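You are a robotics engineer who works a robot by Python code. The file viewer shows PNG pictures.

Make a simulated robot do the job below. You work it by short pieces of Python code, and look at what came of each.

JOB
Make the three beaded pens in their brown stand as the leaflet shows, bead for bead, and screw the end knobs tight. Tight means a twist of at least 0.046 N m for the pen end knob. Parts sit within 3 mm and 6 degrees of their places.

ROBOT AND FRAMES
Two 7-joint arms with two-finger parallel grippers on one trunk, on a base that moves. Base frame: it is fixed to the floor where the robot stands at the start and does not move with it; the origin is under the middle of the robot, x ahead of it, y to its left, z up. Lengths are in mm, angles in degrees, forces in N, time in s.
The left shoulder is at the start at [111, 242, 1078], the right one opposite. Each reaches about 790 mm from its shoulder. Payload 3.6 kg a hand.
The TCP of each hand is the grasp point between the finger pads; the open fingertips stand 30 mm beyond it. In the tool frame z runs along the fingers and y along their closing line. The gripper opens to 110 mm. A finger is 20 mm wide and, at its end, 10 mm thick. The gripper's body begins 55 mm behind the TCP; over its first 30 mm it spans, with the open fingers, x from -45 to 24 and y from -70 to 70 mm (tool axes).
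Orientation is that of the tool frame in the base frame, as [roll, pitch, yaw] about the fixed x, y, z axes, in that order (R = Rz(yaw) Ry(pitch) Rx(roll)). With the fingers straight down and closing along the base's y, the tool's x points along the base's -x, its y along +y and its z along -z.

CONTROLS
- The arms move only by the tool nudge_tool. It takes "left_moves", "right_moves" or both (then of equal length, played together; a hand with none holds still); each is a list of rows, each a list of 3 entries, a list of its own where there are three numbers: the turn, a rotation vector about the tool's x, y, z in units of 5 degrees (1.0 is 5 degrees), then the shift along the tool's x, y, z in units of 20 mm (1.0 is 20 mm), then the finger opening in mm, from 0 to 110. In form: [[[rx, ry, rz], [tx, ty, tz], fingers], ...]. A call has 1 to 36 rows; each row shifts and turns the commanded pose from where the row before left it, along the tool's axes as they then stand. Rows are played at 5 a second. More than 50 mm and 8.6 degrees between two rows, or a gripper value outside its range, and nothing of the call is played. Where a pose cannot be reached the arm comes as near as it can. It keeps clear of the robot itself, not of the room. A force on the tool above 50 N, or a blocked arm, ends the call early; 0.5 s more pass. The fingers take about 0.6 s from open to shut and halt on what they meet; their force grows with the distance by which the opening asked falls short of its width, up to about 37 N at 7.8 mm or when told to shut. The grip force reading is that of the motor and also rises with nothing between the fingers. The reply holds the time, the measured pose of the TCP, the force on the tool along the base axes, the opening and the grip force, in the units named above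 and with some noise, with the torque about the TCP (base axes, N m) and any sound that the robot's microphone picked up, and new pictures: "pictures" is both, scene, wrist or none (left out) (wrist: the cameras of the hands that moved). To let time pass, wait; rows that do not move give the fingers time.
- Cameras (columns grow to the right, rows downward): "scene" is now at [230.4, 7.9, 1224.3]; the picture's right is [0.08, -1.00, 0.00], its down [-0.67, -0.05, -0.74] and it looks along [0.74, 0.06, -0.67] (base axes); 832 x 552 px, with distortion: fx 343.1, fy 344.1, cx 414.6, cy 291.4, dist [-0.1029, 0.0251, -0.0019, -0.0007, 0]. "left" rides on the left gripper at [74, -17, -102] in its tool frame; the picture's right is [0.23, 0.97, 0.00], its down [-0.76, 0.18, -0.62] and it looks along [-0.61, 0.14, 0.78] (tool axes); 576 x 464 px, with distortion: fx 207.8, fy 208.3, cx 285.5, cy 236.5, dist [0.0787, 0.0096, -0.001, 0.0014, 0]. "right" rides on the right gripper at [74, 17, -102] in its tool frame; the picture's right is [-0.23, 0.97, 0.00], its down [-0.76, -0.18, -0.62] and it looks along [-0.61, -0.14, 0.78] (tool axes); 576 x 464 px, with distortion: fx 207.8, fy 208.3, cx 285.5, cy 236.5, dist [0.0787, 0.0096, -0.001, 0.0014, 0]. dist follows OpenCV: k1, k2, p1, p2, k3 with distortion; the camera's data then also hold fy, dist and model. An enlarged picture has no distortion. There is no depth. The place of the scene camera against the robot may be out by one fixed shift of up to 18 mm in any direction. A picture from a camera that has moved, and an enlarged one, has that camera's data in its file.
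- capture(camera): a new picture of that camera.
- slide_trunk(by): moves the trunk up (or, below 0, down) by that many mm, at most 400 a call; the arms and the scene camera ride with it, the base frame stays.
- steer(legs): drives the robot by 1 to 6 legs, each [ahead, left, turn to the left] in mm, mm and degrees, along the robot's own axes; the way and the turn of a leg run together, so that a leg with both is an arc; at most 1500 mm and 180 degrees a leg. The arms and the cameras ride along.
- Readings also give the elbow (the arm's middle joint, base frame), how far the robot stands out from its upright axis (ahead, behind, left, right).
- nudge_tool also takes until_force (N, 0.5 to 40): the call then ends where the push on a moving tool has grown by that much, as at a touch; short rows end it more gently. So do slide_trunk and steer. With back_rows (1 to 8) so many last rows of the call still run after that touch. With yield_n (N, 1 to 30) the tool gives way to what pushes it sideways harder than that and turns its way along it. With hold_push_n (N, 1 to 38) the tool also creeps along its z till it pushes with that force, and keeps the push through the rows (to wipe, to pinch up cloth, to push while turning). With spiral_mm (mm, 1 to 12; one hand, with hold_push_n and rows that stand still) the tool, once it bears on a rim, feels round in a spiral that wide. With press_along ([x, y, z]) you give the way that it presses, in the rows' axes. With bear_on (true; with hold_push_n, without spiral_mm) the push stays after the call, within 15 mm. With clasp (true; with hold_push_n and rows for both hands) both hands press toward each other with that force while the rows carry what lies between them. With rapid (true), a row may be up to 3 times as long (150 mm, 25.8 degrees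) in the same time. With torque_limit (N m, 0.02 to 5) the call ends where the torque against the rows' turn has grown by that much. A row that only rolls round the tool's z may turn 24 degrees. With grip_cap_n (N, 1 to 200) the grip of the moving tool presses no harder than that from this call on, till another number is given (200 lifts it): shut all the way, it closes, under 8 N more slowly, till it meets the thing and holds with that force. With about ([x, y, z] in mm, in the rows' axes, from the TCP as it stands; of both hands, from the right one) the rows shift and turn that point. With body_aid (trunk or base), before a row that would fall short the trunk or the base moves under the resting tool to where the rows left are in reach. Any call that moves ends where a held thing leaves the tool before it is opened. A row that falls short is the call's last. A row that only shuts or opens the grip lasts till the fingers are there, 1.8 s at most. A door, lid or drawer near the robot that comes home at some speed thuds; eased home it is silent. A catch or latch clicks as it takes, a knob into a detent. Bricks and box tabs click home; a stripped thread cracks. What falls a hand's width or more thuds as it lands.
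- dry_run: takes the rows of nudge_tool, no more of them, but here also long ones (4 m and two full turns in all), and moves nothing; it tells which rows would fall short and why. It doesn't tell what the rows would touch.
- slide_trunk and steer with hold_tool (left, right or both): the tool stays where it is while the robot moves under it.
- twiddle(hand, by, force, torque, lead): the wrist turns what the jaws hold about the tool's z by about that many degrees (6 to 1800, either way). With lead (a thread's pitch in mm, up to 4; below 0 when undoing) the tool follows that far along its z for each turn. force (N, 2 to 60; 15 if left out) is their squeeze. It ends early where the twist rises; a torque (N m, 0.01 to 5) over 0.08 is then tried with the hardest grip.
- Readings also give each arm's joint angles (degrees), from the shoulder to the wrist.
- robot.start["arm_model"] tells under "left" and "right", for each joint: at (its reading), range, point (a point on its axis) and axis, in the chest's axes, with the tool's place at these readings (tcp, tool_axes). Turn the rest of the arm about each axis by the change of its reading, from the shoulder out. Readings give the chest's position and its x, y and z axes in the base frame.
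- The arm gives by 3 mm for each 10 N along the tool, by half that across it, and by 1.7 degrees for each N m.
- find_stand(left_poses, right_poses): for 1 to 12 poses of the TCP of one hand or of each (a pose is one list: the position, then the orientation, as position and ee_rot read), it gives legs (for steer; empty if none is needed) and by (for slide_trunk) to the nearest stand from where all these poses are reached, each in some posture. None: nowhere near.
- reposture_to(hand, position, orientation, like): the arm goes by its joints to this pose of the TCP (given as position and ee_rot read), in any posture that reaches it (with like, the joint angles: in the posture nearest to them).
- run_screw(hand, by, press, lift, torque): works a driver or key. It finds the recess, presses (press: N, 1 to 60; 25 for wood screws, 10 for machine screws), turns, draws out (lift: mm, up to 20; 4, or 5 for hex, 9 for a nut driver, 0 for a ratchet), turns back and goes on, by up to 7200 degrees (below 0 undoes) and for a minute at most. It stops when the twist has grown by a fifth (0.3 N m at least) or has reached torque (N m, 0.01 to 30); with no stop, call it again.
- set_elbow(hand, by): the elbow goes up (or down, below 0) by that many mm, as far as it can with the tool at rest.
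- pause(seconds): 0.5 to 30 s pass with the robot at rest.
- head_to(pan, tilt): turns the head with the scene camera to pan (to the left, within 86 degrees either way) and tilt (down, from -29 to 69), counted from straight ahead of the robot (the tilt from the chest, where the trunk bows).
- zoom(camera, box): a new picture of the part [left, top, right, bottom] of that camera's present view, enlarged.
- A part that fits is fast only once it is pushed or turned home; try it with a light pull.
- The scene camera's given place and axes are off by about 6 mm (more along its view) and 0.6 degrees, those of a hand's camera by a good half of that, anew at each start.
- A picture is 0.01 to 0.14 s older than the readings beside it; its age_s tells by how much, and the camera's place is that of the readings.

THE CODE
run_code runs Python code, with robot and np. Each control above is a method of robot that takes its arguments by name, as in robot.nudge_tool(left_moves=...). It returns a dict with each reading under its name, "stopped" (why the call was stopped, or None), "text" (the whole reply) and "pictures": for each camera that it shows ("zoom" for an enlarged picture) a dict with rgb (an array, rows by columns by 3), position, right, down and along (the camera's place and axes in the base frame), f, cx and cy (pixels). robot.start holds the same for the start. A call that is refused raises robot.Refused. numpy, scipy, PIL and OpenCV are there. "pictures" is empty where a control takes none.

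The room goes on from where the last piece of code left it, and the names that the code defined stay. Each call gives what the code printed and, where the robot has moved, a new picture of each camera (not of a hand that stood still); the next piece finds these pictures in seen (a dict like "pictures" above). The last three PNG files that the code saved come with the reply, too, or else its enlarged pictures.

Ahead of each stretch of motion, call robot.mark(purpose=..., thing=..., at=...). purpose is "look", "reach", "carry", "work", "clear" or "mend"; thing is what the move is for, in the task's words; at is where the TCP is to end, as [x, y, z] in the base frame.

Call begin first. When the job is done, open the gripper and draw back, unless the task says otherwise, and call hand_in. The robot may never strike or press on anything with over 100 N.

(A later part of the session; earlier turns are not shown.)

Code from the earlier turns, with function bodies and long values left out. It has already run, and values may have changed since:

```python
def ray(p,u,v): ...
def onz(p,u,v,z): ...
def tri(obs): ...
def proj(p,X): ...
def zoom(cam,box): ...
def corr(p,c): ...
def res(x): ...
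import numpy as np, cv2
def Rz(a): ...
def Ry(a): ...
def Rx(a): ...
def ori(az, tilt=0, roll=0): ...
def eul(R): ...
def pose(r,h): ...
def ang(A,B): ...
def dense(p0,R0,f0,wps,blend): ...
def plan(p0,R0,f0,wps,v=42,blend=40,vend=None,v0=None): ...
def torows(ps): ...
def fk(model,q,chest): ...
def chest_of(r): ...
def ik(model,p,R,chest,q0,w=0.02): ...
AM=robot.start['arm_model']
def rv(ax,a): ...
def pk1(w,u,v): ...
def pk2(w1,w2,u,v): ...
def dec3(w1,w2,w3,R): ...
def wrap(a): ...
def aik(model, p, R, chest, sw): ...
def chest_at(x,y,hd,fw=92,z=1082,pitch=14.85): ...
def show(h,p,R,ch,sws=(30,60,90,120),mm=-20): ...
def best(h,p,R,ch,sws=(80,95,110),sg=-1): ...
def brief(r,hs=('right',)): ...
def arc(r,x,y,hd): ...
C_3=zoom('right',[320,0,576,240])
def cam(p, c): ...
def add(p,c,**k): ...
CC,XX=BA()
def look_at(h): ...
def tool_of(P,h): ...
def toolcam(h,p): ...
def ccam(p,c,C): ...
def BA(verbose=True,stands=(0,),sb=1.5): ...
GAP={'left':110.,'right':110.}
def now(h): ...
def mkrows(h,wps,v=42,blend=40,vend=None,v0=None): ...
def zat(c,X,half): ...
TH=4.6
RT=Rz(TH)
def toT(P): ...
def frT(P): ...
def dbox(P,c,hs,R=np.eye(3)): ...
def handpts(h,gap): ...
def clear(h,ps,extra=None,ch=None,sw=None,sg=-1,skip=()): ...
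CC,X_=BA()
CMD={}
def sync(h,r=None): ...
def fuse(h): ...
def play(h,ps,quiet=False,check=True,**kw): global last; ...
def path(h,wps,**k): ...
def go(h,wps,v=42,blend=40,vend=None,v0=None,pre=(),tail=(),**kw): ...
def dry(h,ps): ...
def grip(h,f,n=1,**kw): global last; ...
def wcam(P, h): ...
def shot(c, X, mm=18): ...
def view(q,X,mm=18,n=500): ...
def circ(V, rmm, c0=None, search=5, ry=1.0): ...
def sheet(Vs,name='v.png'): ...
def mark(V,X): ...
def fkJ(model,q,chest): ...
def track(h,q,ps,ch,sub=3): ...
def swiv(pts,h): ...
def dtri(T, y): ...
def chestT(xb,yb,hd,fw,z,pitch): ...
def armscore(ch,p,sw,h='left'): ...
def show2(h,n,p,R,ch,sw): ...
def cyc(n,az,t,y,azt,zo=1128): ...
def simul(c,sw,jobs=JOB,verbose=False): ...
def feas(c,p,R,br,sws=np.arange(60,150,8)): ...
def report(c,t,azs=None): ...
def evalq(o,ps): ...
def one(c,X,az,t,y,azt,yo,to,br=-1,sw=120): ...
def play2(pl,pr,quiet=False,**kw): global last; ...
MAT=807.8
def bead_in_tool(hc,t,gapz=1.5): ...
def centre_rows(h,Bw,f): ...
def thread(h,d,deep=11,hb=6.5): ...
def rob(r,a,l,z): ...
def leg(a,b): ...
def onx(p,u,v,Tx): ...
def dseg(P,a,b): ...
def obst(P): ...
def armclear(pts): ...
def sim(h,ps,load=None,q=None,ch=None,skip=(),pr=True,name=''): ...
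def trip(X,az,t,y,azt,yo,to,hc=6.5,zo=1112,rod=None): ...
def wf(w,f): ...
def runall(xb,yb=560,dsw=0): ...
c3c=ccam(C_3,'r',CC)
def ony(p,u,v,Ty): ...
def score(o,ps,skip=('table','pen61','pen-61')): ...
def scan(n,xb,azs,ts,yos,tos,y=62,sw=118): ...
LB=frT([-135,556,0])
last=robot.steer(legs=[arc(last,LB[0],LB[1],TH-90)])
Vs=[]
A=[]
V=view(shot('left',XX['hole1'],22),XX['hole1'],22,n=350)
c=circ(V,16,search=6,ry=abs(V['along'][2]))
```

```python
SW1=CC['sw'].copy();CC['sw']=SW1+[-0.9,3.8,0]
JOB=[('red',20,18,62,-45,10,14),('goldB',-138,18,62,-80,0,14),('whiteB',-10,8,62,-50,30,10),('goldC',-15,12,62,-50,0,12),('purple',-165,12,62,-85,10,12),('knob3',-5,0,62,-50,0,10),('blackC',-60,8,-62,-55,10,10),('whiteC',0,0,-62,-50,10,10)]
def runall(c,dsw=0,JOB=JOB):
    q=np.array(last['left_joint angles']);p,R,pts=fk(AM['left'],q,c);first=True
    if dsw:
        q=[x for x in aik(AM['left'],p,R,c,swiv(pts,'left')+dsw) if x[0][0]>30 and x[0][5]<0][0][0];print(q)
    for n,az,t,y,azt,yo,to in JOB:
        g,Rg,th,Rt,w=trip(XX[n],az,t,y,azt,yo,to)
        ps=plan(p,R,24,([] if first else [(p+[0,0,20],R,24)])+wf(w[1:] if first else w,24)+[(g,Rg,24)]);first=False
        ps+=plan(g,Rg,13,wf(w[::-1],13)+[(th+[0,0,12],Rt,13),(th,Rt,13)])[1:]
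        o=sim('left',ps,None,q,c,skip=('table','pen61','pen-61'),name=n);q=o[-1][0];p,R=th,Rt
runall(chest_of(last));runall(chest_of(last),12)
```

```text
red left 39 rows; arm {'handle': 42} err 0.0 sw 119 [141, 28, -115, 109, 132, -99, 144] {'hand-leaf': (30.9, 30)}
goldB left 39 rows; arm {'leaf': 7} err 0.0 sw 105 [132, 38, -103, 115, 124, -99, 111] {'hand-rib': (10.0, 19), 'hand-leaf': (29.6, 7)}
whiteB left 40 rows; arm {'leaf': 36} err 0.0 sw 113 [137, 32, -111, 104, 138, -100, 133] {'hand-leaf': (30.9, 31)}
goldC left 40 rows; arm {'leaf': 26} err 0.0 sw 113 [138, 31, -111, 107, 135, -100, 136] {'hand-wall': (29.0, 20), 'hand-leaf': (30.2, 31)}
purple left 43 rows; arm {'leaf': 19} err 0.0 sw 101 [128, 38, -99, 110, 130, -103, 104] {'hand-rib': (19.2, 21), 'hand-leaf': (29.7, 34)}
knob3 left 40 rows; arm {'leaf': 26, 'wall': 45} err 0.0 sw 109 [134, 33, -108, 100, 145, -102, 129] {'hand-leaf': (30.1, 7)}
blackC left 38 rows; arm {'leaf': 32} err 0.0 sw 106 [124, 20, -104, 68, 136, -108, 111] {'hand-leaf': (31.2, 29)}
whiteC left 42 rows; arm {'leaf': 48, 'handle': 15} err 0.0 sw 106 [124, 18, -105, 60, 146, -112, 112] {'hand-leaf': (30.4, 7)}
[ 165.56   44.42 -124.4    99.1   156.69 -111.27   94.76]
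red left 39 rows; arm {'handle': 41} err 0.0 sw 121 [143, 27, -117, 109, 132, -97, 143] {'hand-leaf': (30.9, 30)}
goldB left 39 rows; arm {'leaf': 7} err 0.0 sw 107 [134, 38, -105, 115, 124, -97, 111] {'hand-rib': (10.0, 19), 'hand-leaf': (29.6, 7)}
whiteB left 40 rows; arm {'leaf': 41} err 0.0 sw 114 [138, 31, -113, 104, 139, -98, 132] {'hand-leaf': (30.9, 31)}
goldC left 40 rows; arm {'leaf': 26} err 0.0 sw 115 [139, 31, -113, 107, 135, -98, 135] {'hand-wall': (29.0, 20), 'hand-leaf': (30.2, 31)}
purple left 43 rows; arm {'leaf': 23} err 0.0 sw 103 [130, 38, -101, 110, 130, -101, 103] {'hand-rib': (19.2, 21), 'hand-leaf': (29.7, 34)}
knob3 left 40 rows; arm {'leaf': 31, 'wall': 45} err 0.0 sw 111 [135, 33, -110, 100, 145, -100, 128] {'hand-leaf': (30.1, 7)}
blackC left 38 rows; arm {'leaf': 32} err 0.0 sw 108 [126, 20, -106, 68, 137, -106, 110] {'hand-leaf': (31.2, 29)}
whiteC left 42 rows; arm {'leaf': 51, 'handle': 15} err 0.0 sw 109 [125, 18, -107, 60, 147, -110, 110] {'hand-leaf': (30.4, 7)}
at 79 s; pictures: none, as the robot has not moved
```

```python
def scan(n,xb,azs,ts,yos,tos,y=62,sw=116,yb=579,azt=-70):
    c=chestT(xb,yb,-90,92,1082,14.85);out=[]
    for az in azs:
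      for t in ts:
        for yo in yos:
          for to in tos:
            g,Rg,th,Rt,w=trip(XX[n],az,t,y,azt,yo,to)
            q=[x for x in aik(AM['left'],th,Rt,c,sw) if x[0][0]>30 and x[0][5]<0][0][0]
            ps=plan(th,Rt,24,[(th+[0,0,20],Rt,24)]+wf(w,24)+[(g,Rg,24)],v=60,v0=60,vend=60)
            o=track('left',q,ps,c,sub=2);s,k=score(o,ps)
            out.append((round(s),k,az,t,round(min(min(armclear(x[1]).values()) for x in o))))
    print(n,xb,sorted(out,key=lambda o:-o[0])[:5])
for xb in(-147,-100):
    scan('goldB',xb,(-110,-125,-140,-155,-175),(12,18,26),(0,),(14,))
```

```text
goldB -147 [(16, 'hand-rib', -140, 26, 18), (11, 'hand-rib', -110, 26, 38), (11, 'hand-rib', -125, 26, 31), (10, 'hand-rib', -110, 18, 18), (10, 'hand-rib', -125, 18, 12)]
goldB -100 [(20, 'hand-rib', -155, 26, 33), (19, 'hand-rib', -155, 18, 25), (18, 'leaf', -155, 12, 18), (16, 'hand-rib', -140, 12, 23), (16, 'hand-rib', -140, 18, 33)]
at 79 s; pictures: none, as the robot has not moved
```

```python
lib13=r'''
def handpts(h,gap):
    P=[]
    for x in(-10,10):
        for z,t in((30,10),(10,11),(5,17),(-25,20),(-50,24)):
            for sg in(1,-1):P+=[(x,sg*gap/2,z),(x,sg*(gap/2+t),z)]
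    for z in(-55,-85,-115):
        for x in(-27,0,26):
            for y in(-70,-35,0,35,70):P.append((x,y,z))
        for y in(-35,0,35):P.append((-50,y,z))
    pos,B=look_at(h)
    for a in(-20,20):
        for b in(-20,20):
            for c in(0,-40):P.append(pos+B@[a,b,c])
    return np.array(P,float)
HC={'round':6.5,'flat':4.0};RAD={'round':7.1,'flat':6.7}
def findbead(h,X,kind,search=5,mm=16):
    X=np.r_[X[:2],MAT+HC[kind]]
    V=view(shot(h,X,mm),X,mm);el=abs(V['along'][2])
    c=circ(V,RAD[kind],search=search,ry=1.0 if kind=='round' else 0.72+0.28*el)
    B=onz(V,c[0],c[1],X[2]);mark(V,B+[0,0,HC[kind]])
    print('bead',B,'moved',(B-X)[:2],'r %.2f'%(c[2]/V['f']*V['d']));return B,V
'''
exec(lib13)
n,az,t,y,azt,yo,to=JOB[0]
g,Rg,th,Rt,w=trip(XX[n],az,t,y,azt,yo,to)
ps=path('left',wf(w[1:-1],24)+[(g+[0,0,50],Rg,24),(g+[0,0,24],Rg,24)])
sim('left',ps+[(g,Rg,24)])
robot.mark(purpose='reach',thing='red bead',at=g.tolist())
play('left',ps)
B,V=findbead('left',XX[n],'round',search=8,mm=20);sheet([V])
```

```text
left 18 rows; arm {'handle': 41} err 0.0 sw 95 [151, 91, -145, 99, 106, -108, 149] {'hand-table': (2.5, 17), 'hand-leaf': (35.4, 3)}
t=83.0 stop=None
 left p=[1019.5, 288.6, 865.4] rot=[179.8, 18.0, -159.9] F=[0.3, -0.4, -0.2] T=[-0.02, 0.01, 0.0] gap=23.5 gf=0.1
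   q=[137.6, 91.9, -126.9, 99.5, 109.5, -114.2, 151.5] E=[956.0, 557.5, 1066.9]
  cmd [1019.09  288.97  865.43] err (array([ 0.45,  1.89, -1.56]), array([ 0.7 ,  0.13, -0.56]), array([ 0.17, -0.06,  0.07]))
bead [1022.22  284.44  814.3 ] moved [-0.07 -5.29] r 7.33
at 83 s; pictures: scene, left, v.png
```

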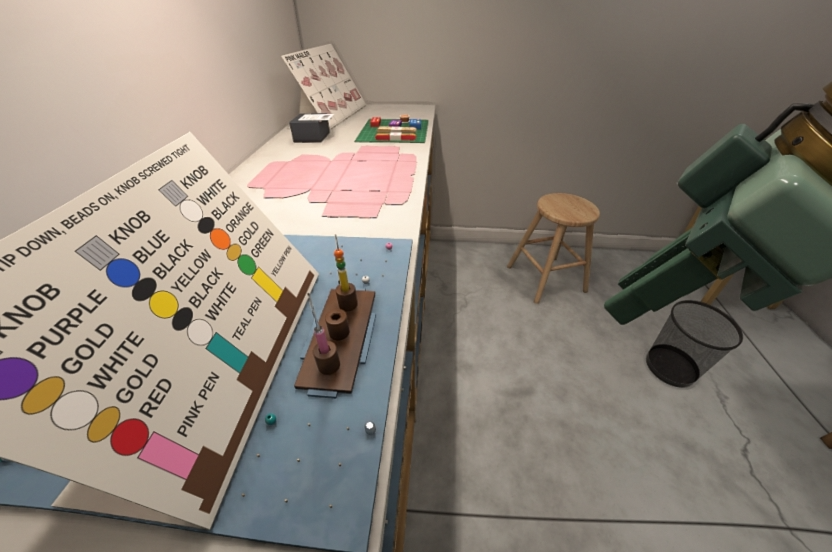

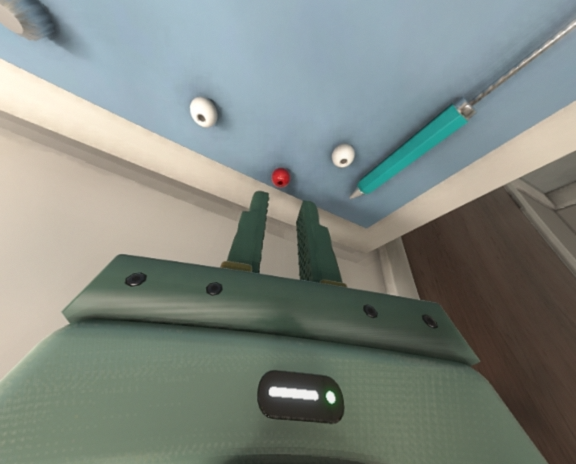

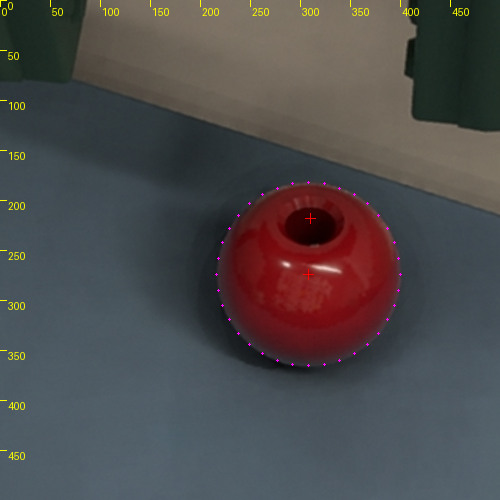

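```python
Vs=[]
for m,k in(('whiteB','round'),('whiteC','round')):
    Bn,Vn=findbead('left',XX[m]+[0,-4,0],k,search=8,mm=20);XX[m]=Bn;Vs.append(Vn)
Pn=wcam(seen['left'],'left');print(onz(Pn,350,199,814),onz(Pn,466,109,814),onz(Pn,575,24,814))
Va,Ba=V,B
def descend(h,B,R,kind,t,f=24,gapz=1.5):
    g=B-R@bead_in_tool(HC[kind],t,gapz);p0,R0=CMD[h];hgt=p0[2]-g[2]
    zs=[z for z in(18,13,8.5,4.5,1.8,0) if z<hgt-2]
    ps=[(p0,R0,GAP[h])]+[(g+[0,0,z]+(p0-g)*[1,1,0]*max(0,(z-12)/(hgt-12)),R,f) for z in zs]
    return play(h,ps,until_force=3)
descend('left',B,Rg,'round',t)
B,V=findbead('left',B,'round',search=3);print(tri([(Va,*Va['marks'][0][1:3]),(V,*V['marks'][0][1:3])]));sheet([V]+Vs)
```

```text
bead [1008.67  223.97  814.3 ] moved [-0.63 -1.37] r 7.28
bead [982.44 308.94 814.3 ] moved [-0.47 -2.85] r 7.29
[1008.2   343.42  814.  ] [930.07 341.21 814.  ] [899.37 339.93 814.  ]
t=84.6 stop=None
 left p=[1019.4, 283.8, 842.1] rot=[179.9, 17.9, -160.0] F=[0.0, -0.9, 1.2] T=[-0.01, 0.02, 0.0] gap=23.5 gf=0.1
   q=[134.2, 89.9, -128.9, 98.0, 106.2, -106.8, 149.4] E=[952.7, 549.1, 1073.2]
  cmd [1018.99  283.37  840.92] err (array([ 0.9 ,  0.55, -1.19]), array([0.67, 0.63, 1.18]), array([0.17, 0.05, 0.05]))
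bead [1022.57  284.56  814.3 ] moved [0.35 0.12] r 7.26
(array([1021.19,  283.89,  815.66]), [0.06, 0.06])
at 85 s; pictures: scene, left, v.png
```

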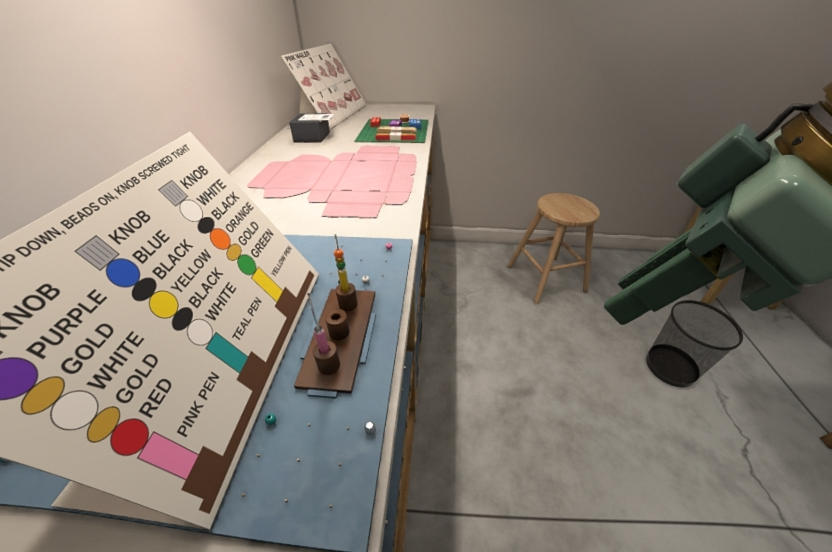

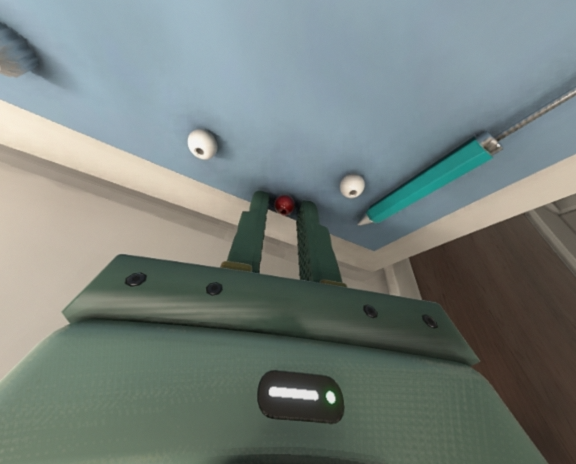

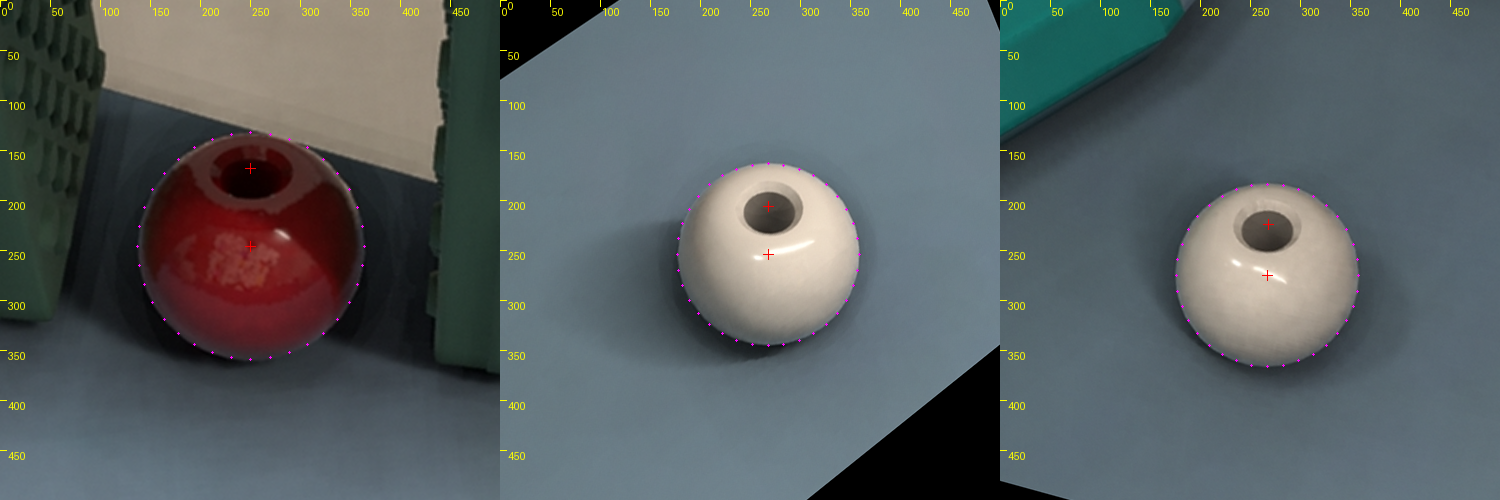

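```python
def close_on(h,B,kind,f=24):
    tp,tR=CMD[h];off=tR.T@(B-tp);p1=tp+tR@[0,off[1],0]
    ps=[(tp,tR,f)]+([(p1,tR,f)] if abs(off[1])>0.25 else [])+[(p1,tR,0)]
    play(h,ps,grip_cap_n=15,quiet=True);print('off',off,'gap',last[h+'_finger_gap'],'gf',last[h+'_grip_force'],'F',last[h+'_force'])
    B2,V=findbead(h,B,kind,search=2);tp,tR=CMD[h];b=tR.T@(B2-tp);print('in tool',b)
    return b,V
def over_rod(h,b,rod,kind,mm=20,second='scene'):
    tp,tR=CMD[h];Bw=tp+tR@b;M=(Bw+rod)/2;Vs=[]
    for cname in(h,second):
        V=view(shot(cname,M,mm),M,mm);el=abs(V['along'][2])
        c=circ(V,RAD[kind],proj(V,Bw),2 if cname==h else 4,ry=1.0 if kind=='round' else 0.72+0.28*el);mark(V,rod);print(cname,'bead px',c);Vs.append(V)
    return Vs
b,V0=close_on('left',B,'round')
assert 11<last['left_finger_gap']<14.5
ROD0=np.array([581.3,141.0,953.4])
tp,tR=CMD['left']
g,Rg,th,Rt,w=trip(B,az,t,y,azt,yo,to,rod=ROD0);th=ROD0+[0,0,18]-Rt@b
ps=path('left',wf(w[::-1],0)+[(th+[0,0,14],Rt,0),(th,Rt,0)],vend=6)
sim('left',ps,[b+[0,0,7]])
robot.mark(purpose='carry',thing='red bead',at=(th-[0,0,29]).tolist())
play('left',ps)
Vs=over_rod('left',b,ROD0,'round');sheet(Vs+[V0])
```

```text
off [ 4.64 -0.13 26.48] gap 13.0 gf 14.3 F [0.3, -0.3, 1.6]
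bead [1022.07  284.19  814.3 ] moved [-0.5  -0.37] r 7.28
in tool [ 5.15 -0.12 26.34]
 left 21 rows; arm {'leaf': 40, 'handle': 47} err 0.0 sw 109 [133, 31, -105, 109, 132, -110, 150] {'load-pen61': (9.7, 20), 'hand-pen61': (11.4, 20), 'load-table': (18.2, 0), 'hand-table': (19.9, 0), 'hand-leaf': (31.5, 11), 'load-leaf': (33.8, 11)}
t=90.7 stop=None
 left p=[578.2, 143.8, 998.6] rot=[-179.9, 18.0, 135.0] F=[-0.4, -0.3, 0.3] T=[0.02, -0.03, 0.0] gap=13.0 gf=13.9
   q=[129.9, 31.7, -101.0, 109.0, 132.2, -114.2, 153.0] E=[798.3, 310.6, 1191.6]
  cmd [578.86 143.44 998.07] err (array([-1.45,  0.19, -0.27]), array([-0.89,  0.43,  0.56]), array([-0.08,  0.05, -0.06]))
left bead px [249.13 166.16  92.14]
scene bead px [256.08 152.98  88.14]
at 91 s; pictures: scene, left, v.png
```

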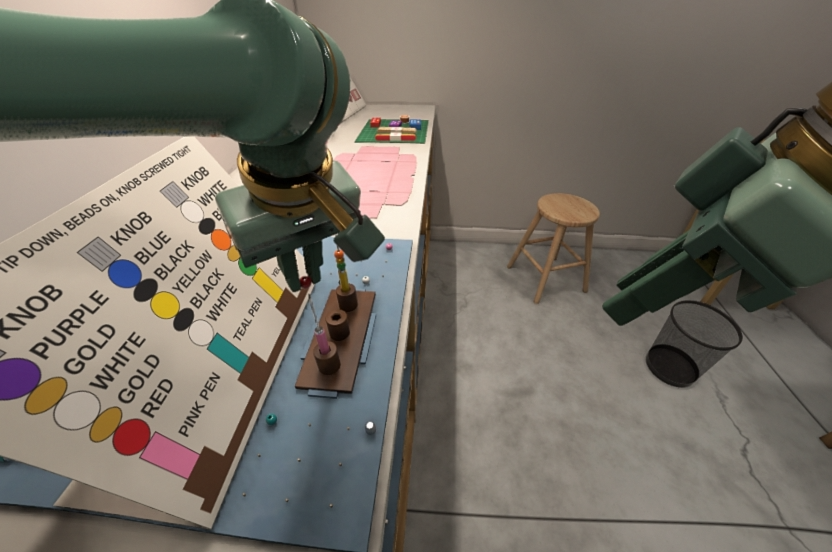

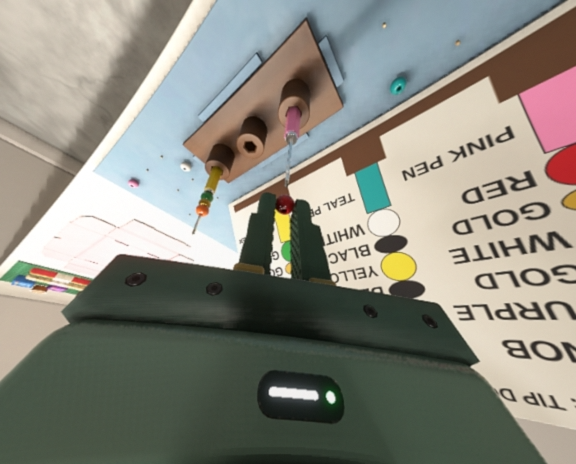

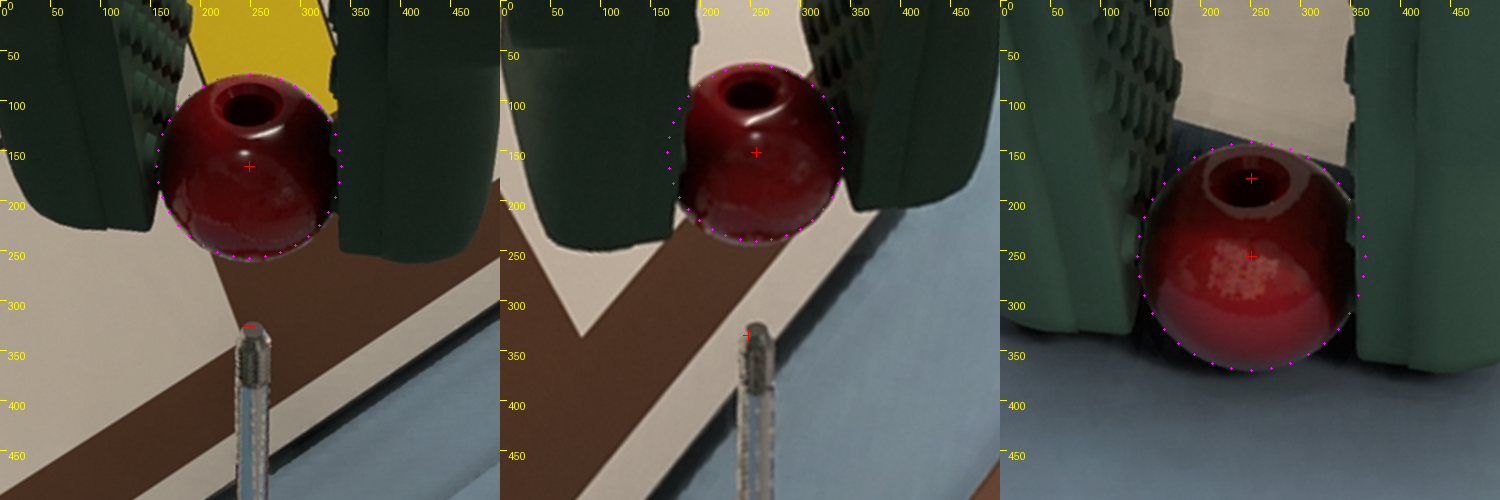

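```python
tp,tR=CMD['left'];Bw=tp+tR@b;M=(Bw+ROD0)/2
Vr=view(shot('right',M,20),M,20);cr=circ(Vr,7.1,proj(Vr,Bw),4);mark(Vr,ROD0);print(cr);sheet([Vr])
cl,cs=Vs[0]['marks'][0][1:3],Vs[1]['marks'][0][1:3]
rt,e=tri([(Vs[0],253,329),(Vs[1],257,331)]);bb,e2=tri([(Vs[0],*cl),(Vs[1],*cs)]);print(rt,e,bb,e2,rt-bb)
d1=onz(Vs[0],253,329,953.4)-onz(Vs[0],*cl,Bw[2]);print(d1)
```

```text
[229.87 128.41  86.36]
[580.06 141.6  954.71] [0.14, 0.14] [579.82 142.16 973.31] [0.21, 0.21] [  0.24  -0.55 -18.6 ]
[ -0.36  -0.13 -18.03]
at 91 s; pictures: v.png
```

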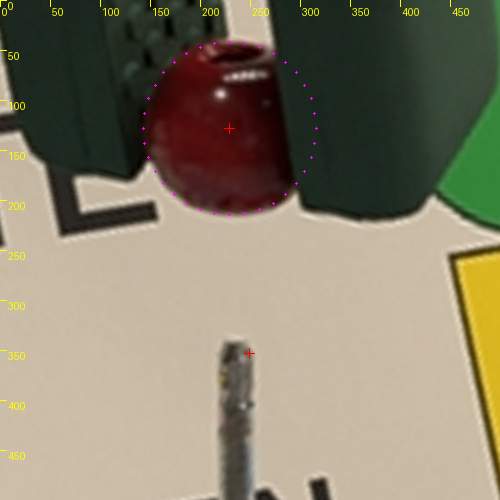

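```python
def over_rod(h,b,rod,kind,cams,mm=20):
    tp,tR=CMD[h];Bw=tp+tR@b;M=(Bw+rod)/2;Vs=[]
    for cname in cams:
        V=view(shot(cname,M,mm),M,mm);el=abs(V['along'][2])
        c=circ(V,RAD[kind],proj(V,Bw),2 if cname==h else 3.5,ry=1.0 if kind=='round' else 0.62+0.38*el);mark(V,rod);print(cname,'bead px',c);Vs.append(V)
    return Vs
def offset(h,b,Vs,tips,beads=None,zrod=953.4):
    tp,tR=CMD[h];Bw=tp+tR@b
    beads=beads or [None]*len(Vs)
    beads=[V['marks'][0][1:3] if c is None else c for V,c in zip(Vs,beads)]
    # offset d such that every view sees rod-bead as measured; bead distance from the known pose
    A=[];y=[]
    for V,tpx,bpx in zip(Vs,tips,beads):
        if tpx is None:continue
        o,db=ray(V,*bpx);Pb=o+db*((Bw-o)@db);o,dr=ray(V,*tpx)
        u=np.cross(dr,[0,0,1.]);u/=np.linalg.norm(u);v=np.cross(dr,u)
        for a in(u,v):A.append(a);y.append(a@(o-Pb))
    A=np.array(A);y=np.array(y);d=np.linalg.lstsq(A,y,rcond=None)[0]
    d1=onz(Vs[0],*tips[0],zrod)-onz(Vs[0],*beads[0],Bw[2])
    print('d',d,'res',A@d-y,'hand only',d1,'rod',Bw+d);return d
d=offset('left',b,Vs+[Vr],[(253,329),(257,331),(235,344)])
ROD0=Bw+d
thread('left',d,deep=11)
tp,tR=CMD['left'];Bw=tp+tR@b
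sheet([view(shot(k,Bw),Bw,18) for k in('left','right')])
```

```text
d [  0.16  -0.47 -18.68] res [-0.03 -0.    0.03 -0.02  0.    0.02] hand only [ -0.36  -0.13 -18.03] rod [581.22 140.58 952.75]
t=92.7 stop=None
 left p=[579.2, 142.4, 971.2] rot=[-180.0, 18.0, 135.0] F=[-0.1, -0.2, 0.9] T=[0.01, -0.06, 0.04] gap=13.0 gf=14.5
   q=[126.5, 32.0, -102.0, 110.6, 127.4, -111.8, 153.6] E=[799.5, 306.0, 1174.9]
  cmd [578.82 142.93 968.77] err (array([-2.13,  0.28,  1.01]), array([ 0.18, -0.56,  2.81]), array([-0.12, -0.08,  0.04]))
at 93 s; pictures: scene, left, v.png
```

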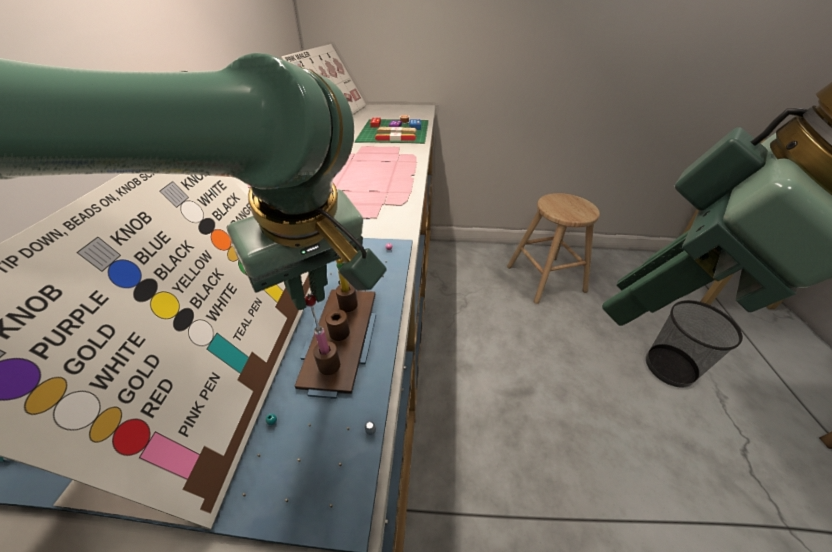

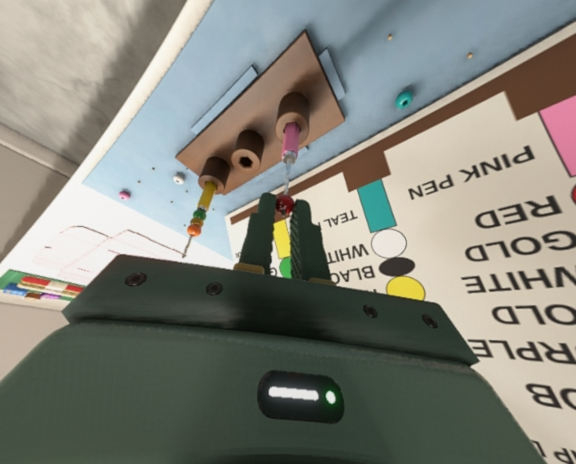

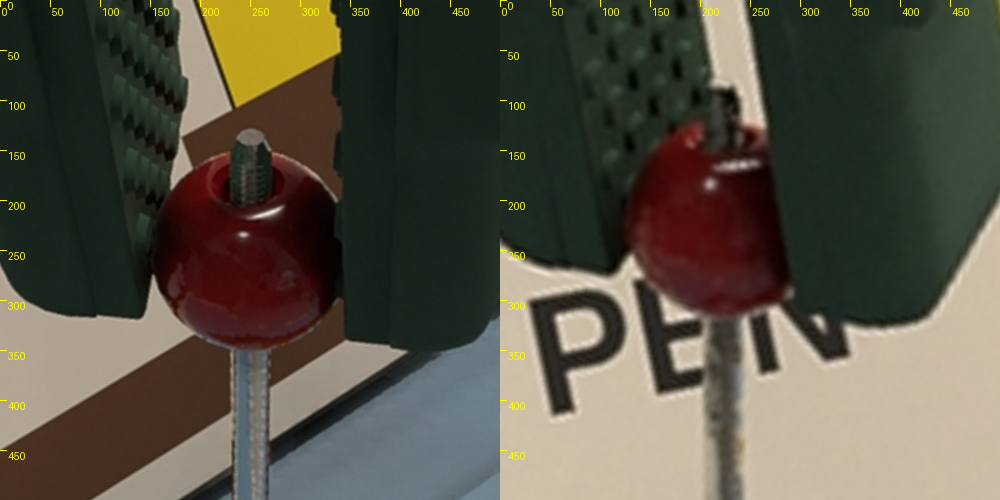

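```python
def outpath(h,w,g,Rg,f=24,hover=24,first=None):
    tp,tR=CMD[h]
    return [(tp,tR,GAP[h]),(tp,tR,f)]+plan(tp,tR,f,[(tp+[0,0,45],tR,f)]+wf(w[:-1],f)+[(g+[0,0,50],Rg,f),(g+[0,0,hover],Rg,f)],blend=35)[1:]
q=last['left_joint angles'];print(swiv(fk(AM['left'],q,chest_of(last))[2],'left'))
XX['goldB'][:2]+=[0,-2]
for az,t in[(-110,18),(-110,24),(-125,18),(-125,24),(-140,24)]:
    g,Rg,th,Rt,w=trip(XX['goldB'],az,t,62,-60,0,16,hc=4,rod=ROD0)
    ps=outpath('left',w,g,Rg)+[(g,Rg,24)]
    ps+=plan(g,Rg,13,wf(w[::-1],13)+[(th+[0,0,12],Rt,13),(th,Rt,13)])[1:]
    sim('left',ps,skip=('table','pen61'),name=str((az,t)))
```

```text
104.72004476091612
(-110, 18) left 40 rows; arm {'leaf': 13} err 0.0 sw 99 [125, 35, -95, 112, 129, -115, 139] {'hand-rib': (5.3, 20), 'hand-leaf': (29.0, 16), 'wrist-leaf': (37.6, 18)}
(-110, 24) left 40 rows; arm {'leaf': 16} err 0.0 sw 100 [126, 35, -96, 116, 124, -116, 144] {'hand-rib': (5.7, 20), 'hand-leaf': (29.1, 8)}
(-125, 18) left 41 rows; arm {'leaf': 13} err 0.0 sw 99 [125, 35, -95, 112, 129, -115, 139] {'hand-rib': (3.9, 21), 'hand-leaf': (29.6, 32)}
(-125, 24) left 41 rows; arm {'leaf': 16} err 0.0 sw 101 [126, 35, -96, 116, 124, -116, 144] {'hand-rib': (4.7, 21), 'hand-leaf': (29.5, 32)}
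(-140, 24) left 43 rows; arm {'leaf': 15} err 0.0 sw 101 [126, 35, -96, 116, 124, -116, 143] {'hand-rib': (8.4, 22), 'hand-leaf': (29.5, 34)}
at 93 s; pictures: none, as the robot has not moved
```

```python
tp,tR=CMD['left'];c0=chest_of(last)
for dsw,dx in[(0,0),(15,0),(25,0),(0,50),(12,50)]:
  c=(c0[0]+RT@[dx,0,0],c0[1])
  q=[x for x in aik(AM['left'],tp,tR,c,105+dsw) if x[0][0]>30 and x[0][5]<0][0][0]
  for az,t in[(-155,16),(-175,12)]:
    g,Rg,th,Rt,w=trip(XX['goldB'],az,t,62,-55,0,16,hc=4,rod=ROD0)
    ps=outpath('left',w,g,Rg)+[(g,Rg,24)]
    ps+=plan(g,Rg,13,wf(w[::-1],13)+[(th+[0,0,12],Rt,13),(th,Rt,13)])[1:]
    sim('left',ps,q=q,ch=c,skip=('table','pen61'),name=str((dsw,dx,az,t)))
```

```text
(0, 0, -155, 16) left 46 rows; arm {'leaf': -13, 'rib': 39} err 0.0 sw 101 [127, 34, -97, 109, 131, -114, 142] {'hand-rib': (11.5, 23), 'hand-leaf': (29.1, 8)}
(0, 0, -175, 12) left 50 rows; arm {'leaf': -35, 'rib': 12} err 0.0 sw 100 [126, 35, -97, 107, 134, -114, 139] {'hand-rib': (16.2, 25), 'hand-leaf': (29.2, 41)}
(15, 0, -155, 16) left 46 rows; arm {'leaf': -15, 'rib': 59} err 0.0 sw 116 [140, 31, -113, 109, 131, -97, 132] {'hand-rib': (11.5, 23), 'hand-leaf': (29.1, 8)}
(15, 0, -175, 12) left 50 rows; arm {'leaf': -33, 'rib': 38} err 0.0 sw 115 [139, 32, -113, 107, 135, -97, 129] {'hand-rib': (16.2, 25), 'hand-leaf': (29.2, 41)}
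(25, 0, -155, 16) left 46 rows; arm {'leaf': -17} err 0.0 sw 125 [148, 28, -123, 109, 132, -87, 126] {'hand-rib': (11.5, 23), 'hand-leaf': (29.1, 8)}
(25, 0, -175, 12) left 50 rows; arm {'leaf': -34, 'rib': 41} err 0.0 sw 124 [147, 28, -123, 107, 136, -88, 122] {'hand-rib': (16.2, 25), 'hand-leaf': (29.2, 41)}
(0, 50, -155, 16) left 46 rows; arm {'leaf': 11, 'rib': 59} err 0.0 sw 101 [125, 26, -94, 105, 132, -116, 147] {'hand-rib': (11.5, 23), 'hand-leaf': (29.1, 8)}
(0, 50, -175, 12) left 50 rows; arm {'leaf': -3, 'rib': 13} err 0.0 sw 100 [124, 26, -94, 102, 135, -116, 144] {'hand-rib': (16.2, 25), 'hand-leaf': (29.2, 41)}
(12, 50, -155, 16) left 46 rows; arm {'leaf': 21} err 0.0 sw 113 [134, 24, -106, 105, 132, -103, 139] {'hand-rib': (11.5, 23), 'hand-leaf': (29.1, 8)}
(12, 50, -175, 12) left 50 rows; arm {'leaf': 8} err 0.0 sw 111 [133, 25, -106, 102, 135, -103, 136] {'hand-rib': (16.2, 25), 'hand-leaf': (29.2, 41)}
at 93 s; pictures: none, as the robot has not moved
```

```python
n,az,t,azt,yo,to='goldB',-108,19,-52,0,16
g,Rg,th,Rt,w=trip(XX[n],az,t,62,azt,yo,to,hc=4,rod=ROD0)
w[-2]=(w[-2][0]+RT@[8,0,0],w[-2][1])
ps=outpath('left',w,g+RT@[3,0,0],Rg,f=21,hover=26)
sim('left',ps+[(g,Rg,20)],skip=('pen61',))
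robot.mark(purpose='reach',thing='gold bead',at=g.tolist())
play('left',ps)
B,V=findbead('left',XX[n],'flat',search=8,mm=36);print(toT(B))
V3=view(shot('scene',ROD0-[0,0,35],40),ROD0-[0,0,35],45)
sheet([V,V3])
```

```text
left 21 rows; arm {'leaf': 20} err 0.0 sw 79 [83, 58, -66, 72, 107, -87, 13] {'hand-table': (3.0, 20), 'hand-rib': (8.0, 20), 'hand-leaf': (29.3, 8), 'wrist-leaf': (39.9, 18)}
t=97.3 stop=None
 left p=[881.7, 47.7, 868.1] rot=[-179.8, 19.1, 72.1] F=[0.6, 0.0, 0.4] T=[0.0, 0.01, 0.01] gap=21.2 gf=0.0
   q=[86.9, 59.1, -66.1, 72.3, 109.8, -90.9, 15.0] E=[905.8, 395.7, 1029.8]
  cmd [882.7   48.25 868.32] err (array([ 0.05,  1.42, -1.08]), array([-1.1 , -0.46, -0.36]), array([-0.02,  0.34,  0.05]))
bead [877.76  46.41 811.8 ] moved [-1.37  0.6 ] r 6.74
[291.26 -56.53 811.8 ]
at 97 s; pictures: scene, left, v.png
```

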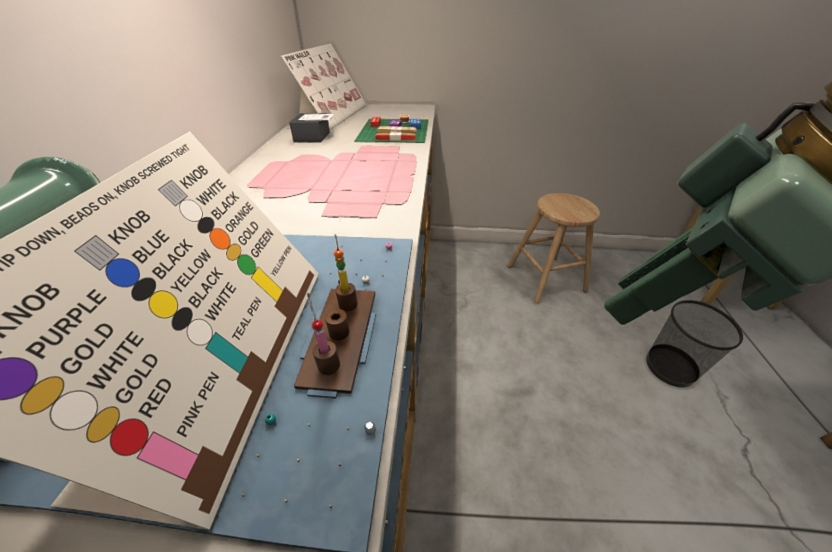

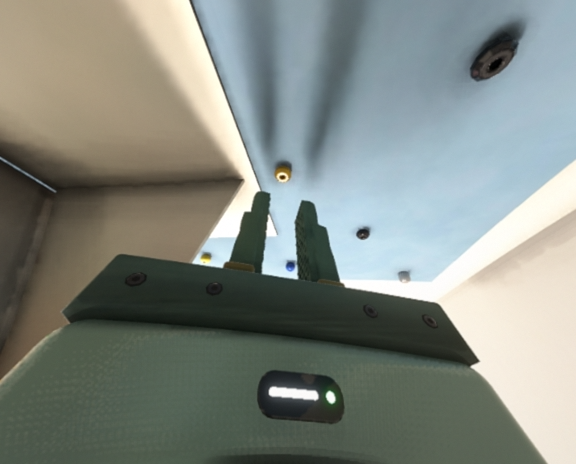

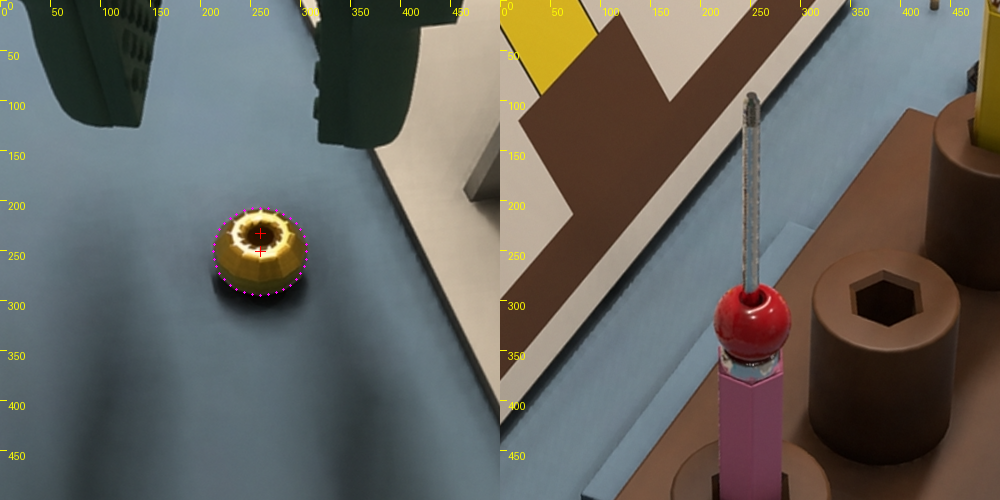

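```python
print([toT(onz(V,u,v,810)) for u,v in[(372,152),(498,400),(466,196)]])
for m,k in(('blackC','flat'),('blackB','flat')):
    Bn,Vn=findbead('left',XX[m],k,search=8,mm=20);XX[m]=Bn
g=B-Rg@bead_in_tool(4,t,0.8)
print([np.round(toT(g+Rg@[x,-y_,30]),1) for x in(-10,10) for y_ in(10.5,20.5)])
Va=V
descend('left',B,Rg,'flat',t,f=21,gapz=0.8)
B,V=findbead('left',B,'flat',search=3,mm=22);print(tri([(Va,*Va['marks'][0][1:3]),(V,*V['marks'][0][1:3])]));sheet([V])
```

```text
[array([268.12, -73.28, 810.  ]), array([267.87, -24.67, 810.  ]), array([257.58, -60.36, 810.  ])]
bead [978.52 102.73 811.8 ] moved [-0.15 -2.01] r 6.67
bead [954.58 -37.82 811.8 ] moved [-0.25 -3.82] r 6.69
[array([275.2, -67.7, 815.1]), array([266. , -63.9, 815.1]), array([282.5, -50.2, 808.6]), array([273.3, -46.4, 808.6])]
t=99.2 stop=None
 left p=[878.7, 49.6, 839.8] rot=[-179.8, 19.1, 72.1] F=[-0.3, 0.0, 0.1] T=[-0.04, -0.03, 0.02] gap=21.2 gf=0.1
   q=[83.5, 58.7, -66.2, 72.5, 107.3, -86.6, 13.7] E=[904.7, 400.3, 1016.4]
  cmd [878.41  49.1  839.97] err (array([-2.01,  0.15, -2.12]), array([ 0.09,  0.57, -0.42]), array([-0.04,  0.24, -0.05]))
bead [877.81  46.63 811.8 ] moved [0.05 0.22] r 6.73
(array([877.62,  45.65, 810.91]), [0.02, 0.02])
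at 99 s; pictures: scene, left, v.png
```

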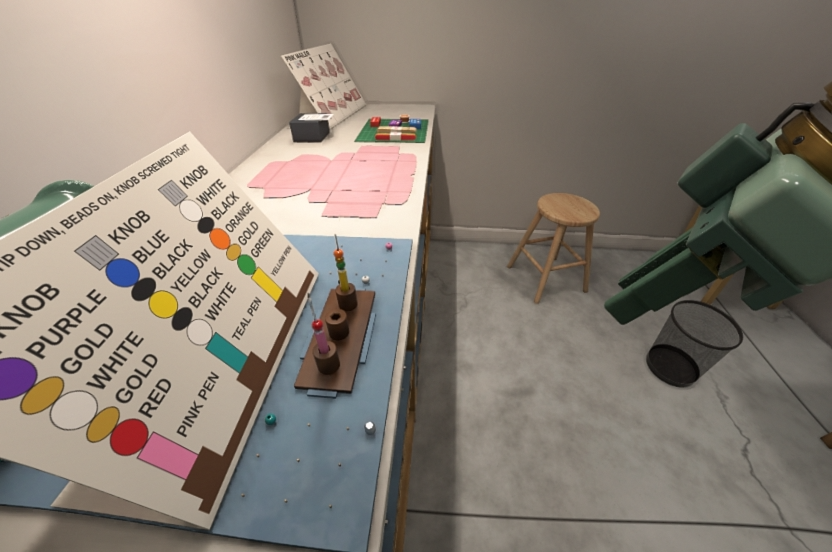

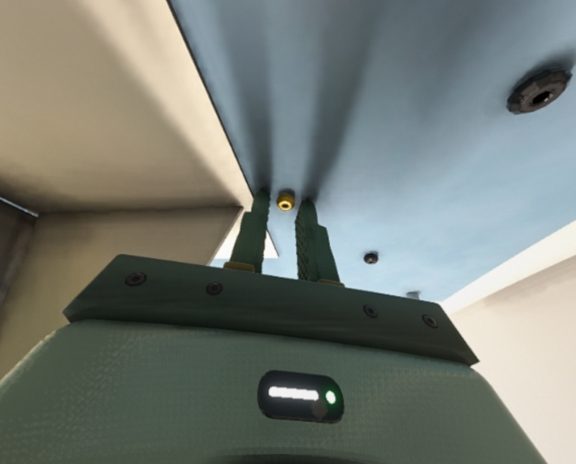

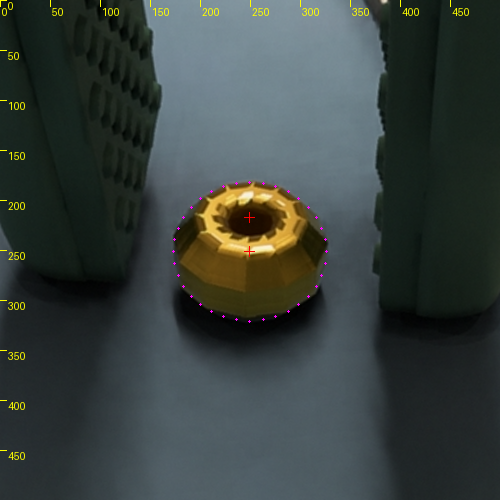

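```python
def close_on(h,B,kind,f=24,dz=0):
    tp,tR=CMD[h];off=tR.T@(B-tp);p1=tp+tR@[0,off[1],0]+[0,0,dz]
    ps=[(tp,tR,f)]+([(p1,tR,f)] if abs(off[1])>0.25 or dz else [])+[(p1,tR,0)]
    play(h,ps,grip_cap_n=15,quiet=True);print('off',off,'gap',last[h+'_finger_gap'],'gf',last[h+'_grip_force'],'F',last[h+'_force'])
    B2,V=findbead(h,B,kind,search=2);tp,tR=CMD[h];b=tR.T@(B2-tp);print('in tool',b)
    return b,V
b,V0=close_on('left',B,'flat',f=21,dz=-0.6);sheet([V0])
```

```text
off [ 6.79  0.21 27.45] gap 13.3 gf 14.1 F [0.4, -0.3, 1.8]
bead [877.59  47.11 811.8 ] moved [-0.21  0.47] r 6.70
in tool [ 6.92 -0.17 26.67]
at 100 s; pictures: scene, left, v.png
```

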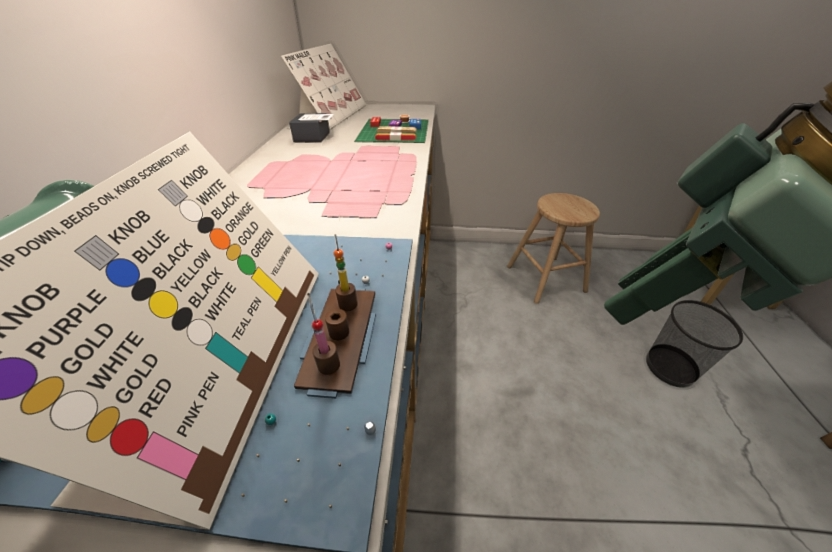

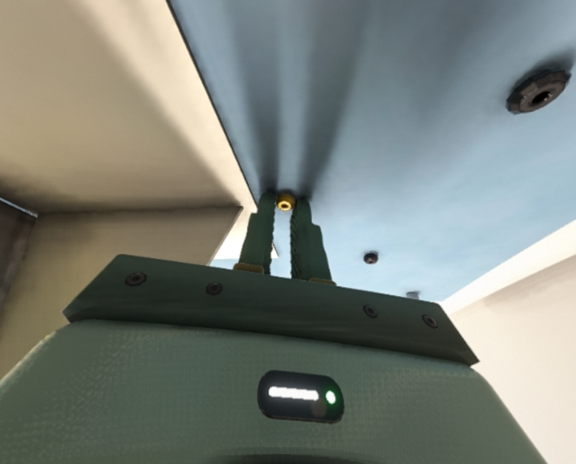

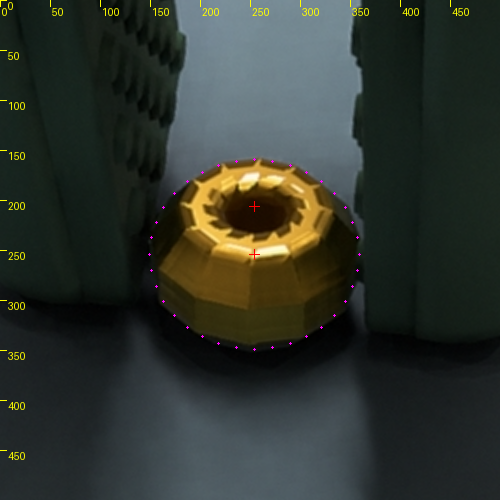

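```python
def carry(h,b,w,rod,Rt,name,hb=6.5,blend=35):
    th=rod+[0,0,hb+11.5]-Rt@b
    ps=path(h,wf(w[::-1],0)+[(th+[0,0,16],Rt,0),(th,Rt,0)],vend=6,blend=blend)
    sim(h,ps,[b+[0,0,7]])
    robot.mark(purpose='carry',thing=name,at=(th-[0,0,hb+22]).tolist())
    play(h,ps)
Rt=ori(-46,t)
carry('left',b,w,ROD0,Rt,'gold bead',hb=5)
Vs=over_rod('left',b,ROD0,'flat',('left','scene','right'));sheet(Vs)
```

```text
left 19 rows; arm {'leaf': 26} err 0.0 sw 105 [130, 32, -101, 109, 132, -115, 153] {'load-pen61': (7.6, 18), 'hand-pen61': (10.1, 18), 'load-table': (16.1, 0), 'hand-rib': (17.9, 0), 'hand-table': (18.6, 0), 'load-rib': (30.9, 0), 'hand-leaf': (31.8, 10), 'load-leaf': (33.8, 10), 'wrist-leaf': (39.6, 0)}
t=104.3 stop=None
 left p=[579.2, 142.6, 997.1] rot=[179.9, 18.8, 133.7] F=[0.0, 0.8, 0.3] T=[0.0, 0.02, 0.01] gap=13.2 gf=13.8
   q=[129.0, 31.8, -100.8, 109.4, 130.8, -114.6, 152.3] E=[797.9, 309.8, 1189.8]
  cmd [579.7  142.39 996.61] err (array([-0.91,  1.18, -1.47]), array([-0.66,  0.37,  0.39]), array([ 0.16, -0.05, -0.2 ]))
left bead px [250.97 172.55  86.95]
scene bead px [247.99 169.47  86.75]
right bead px [232.77 149.    85.88]
at 104 s; pictures: scene, left, v.png
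```

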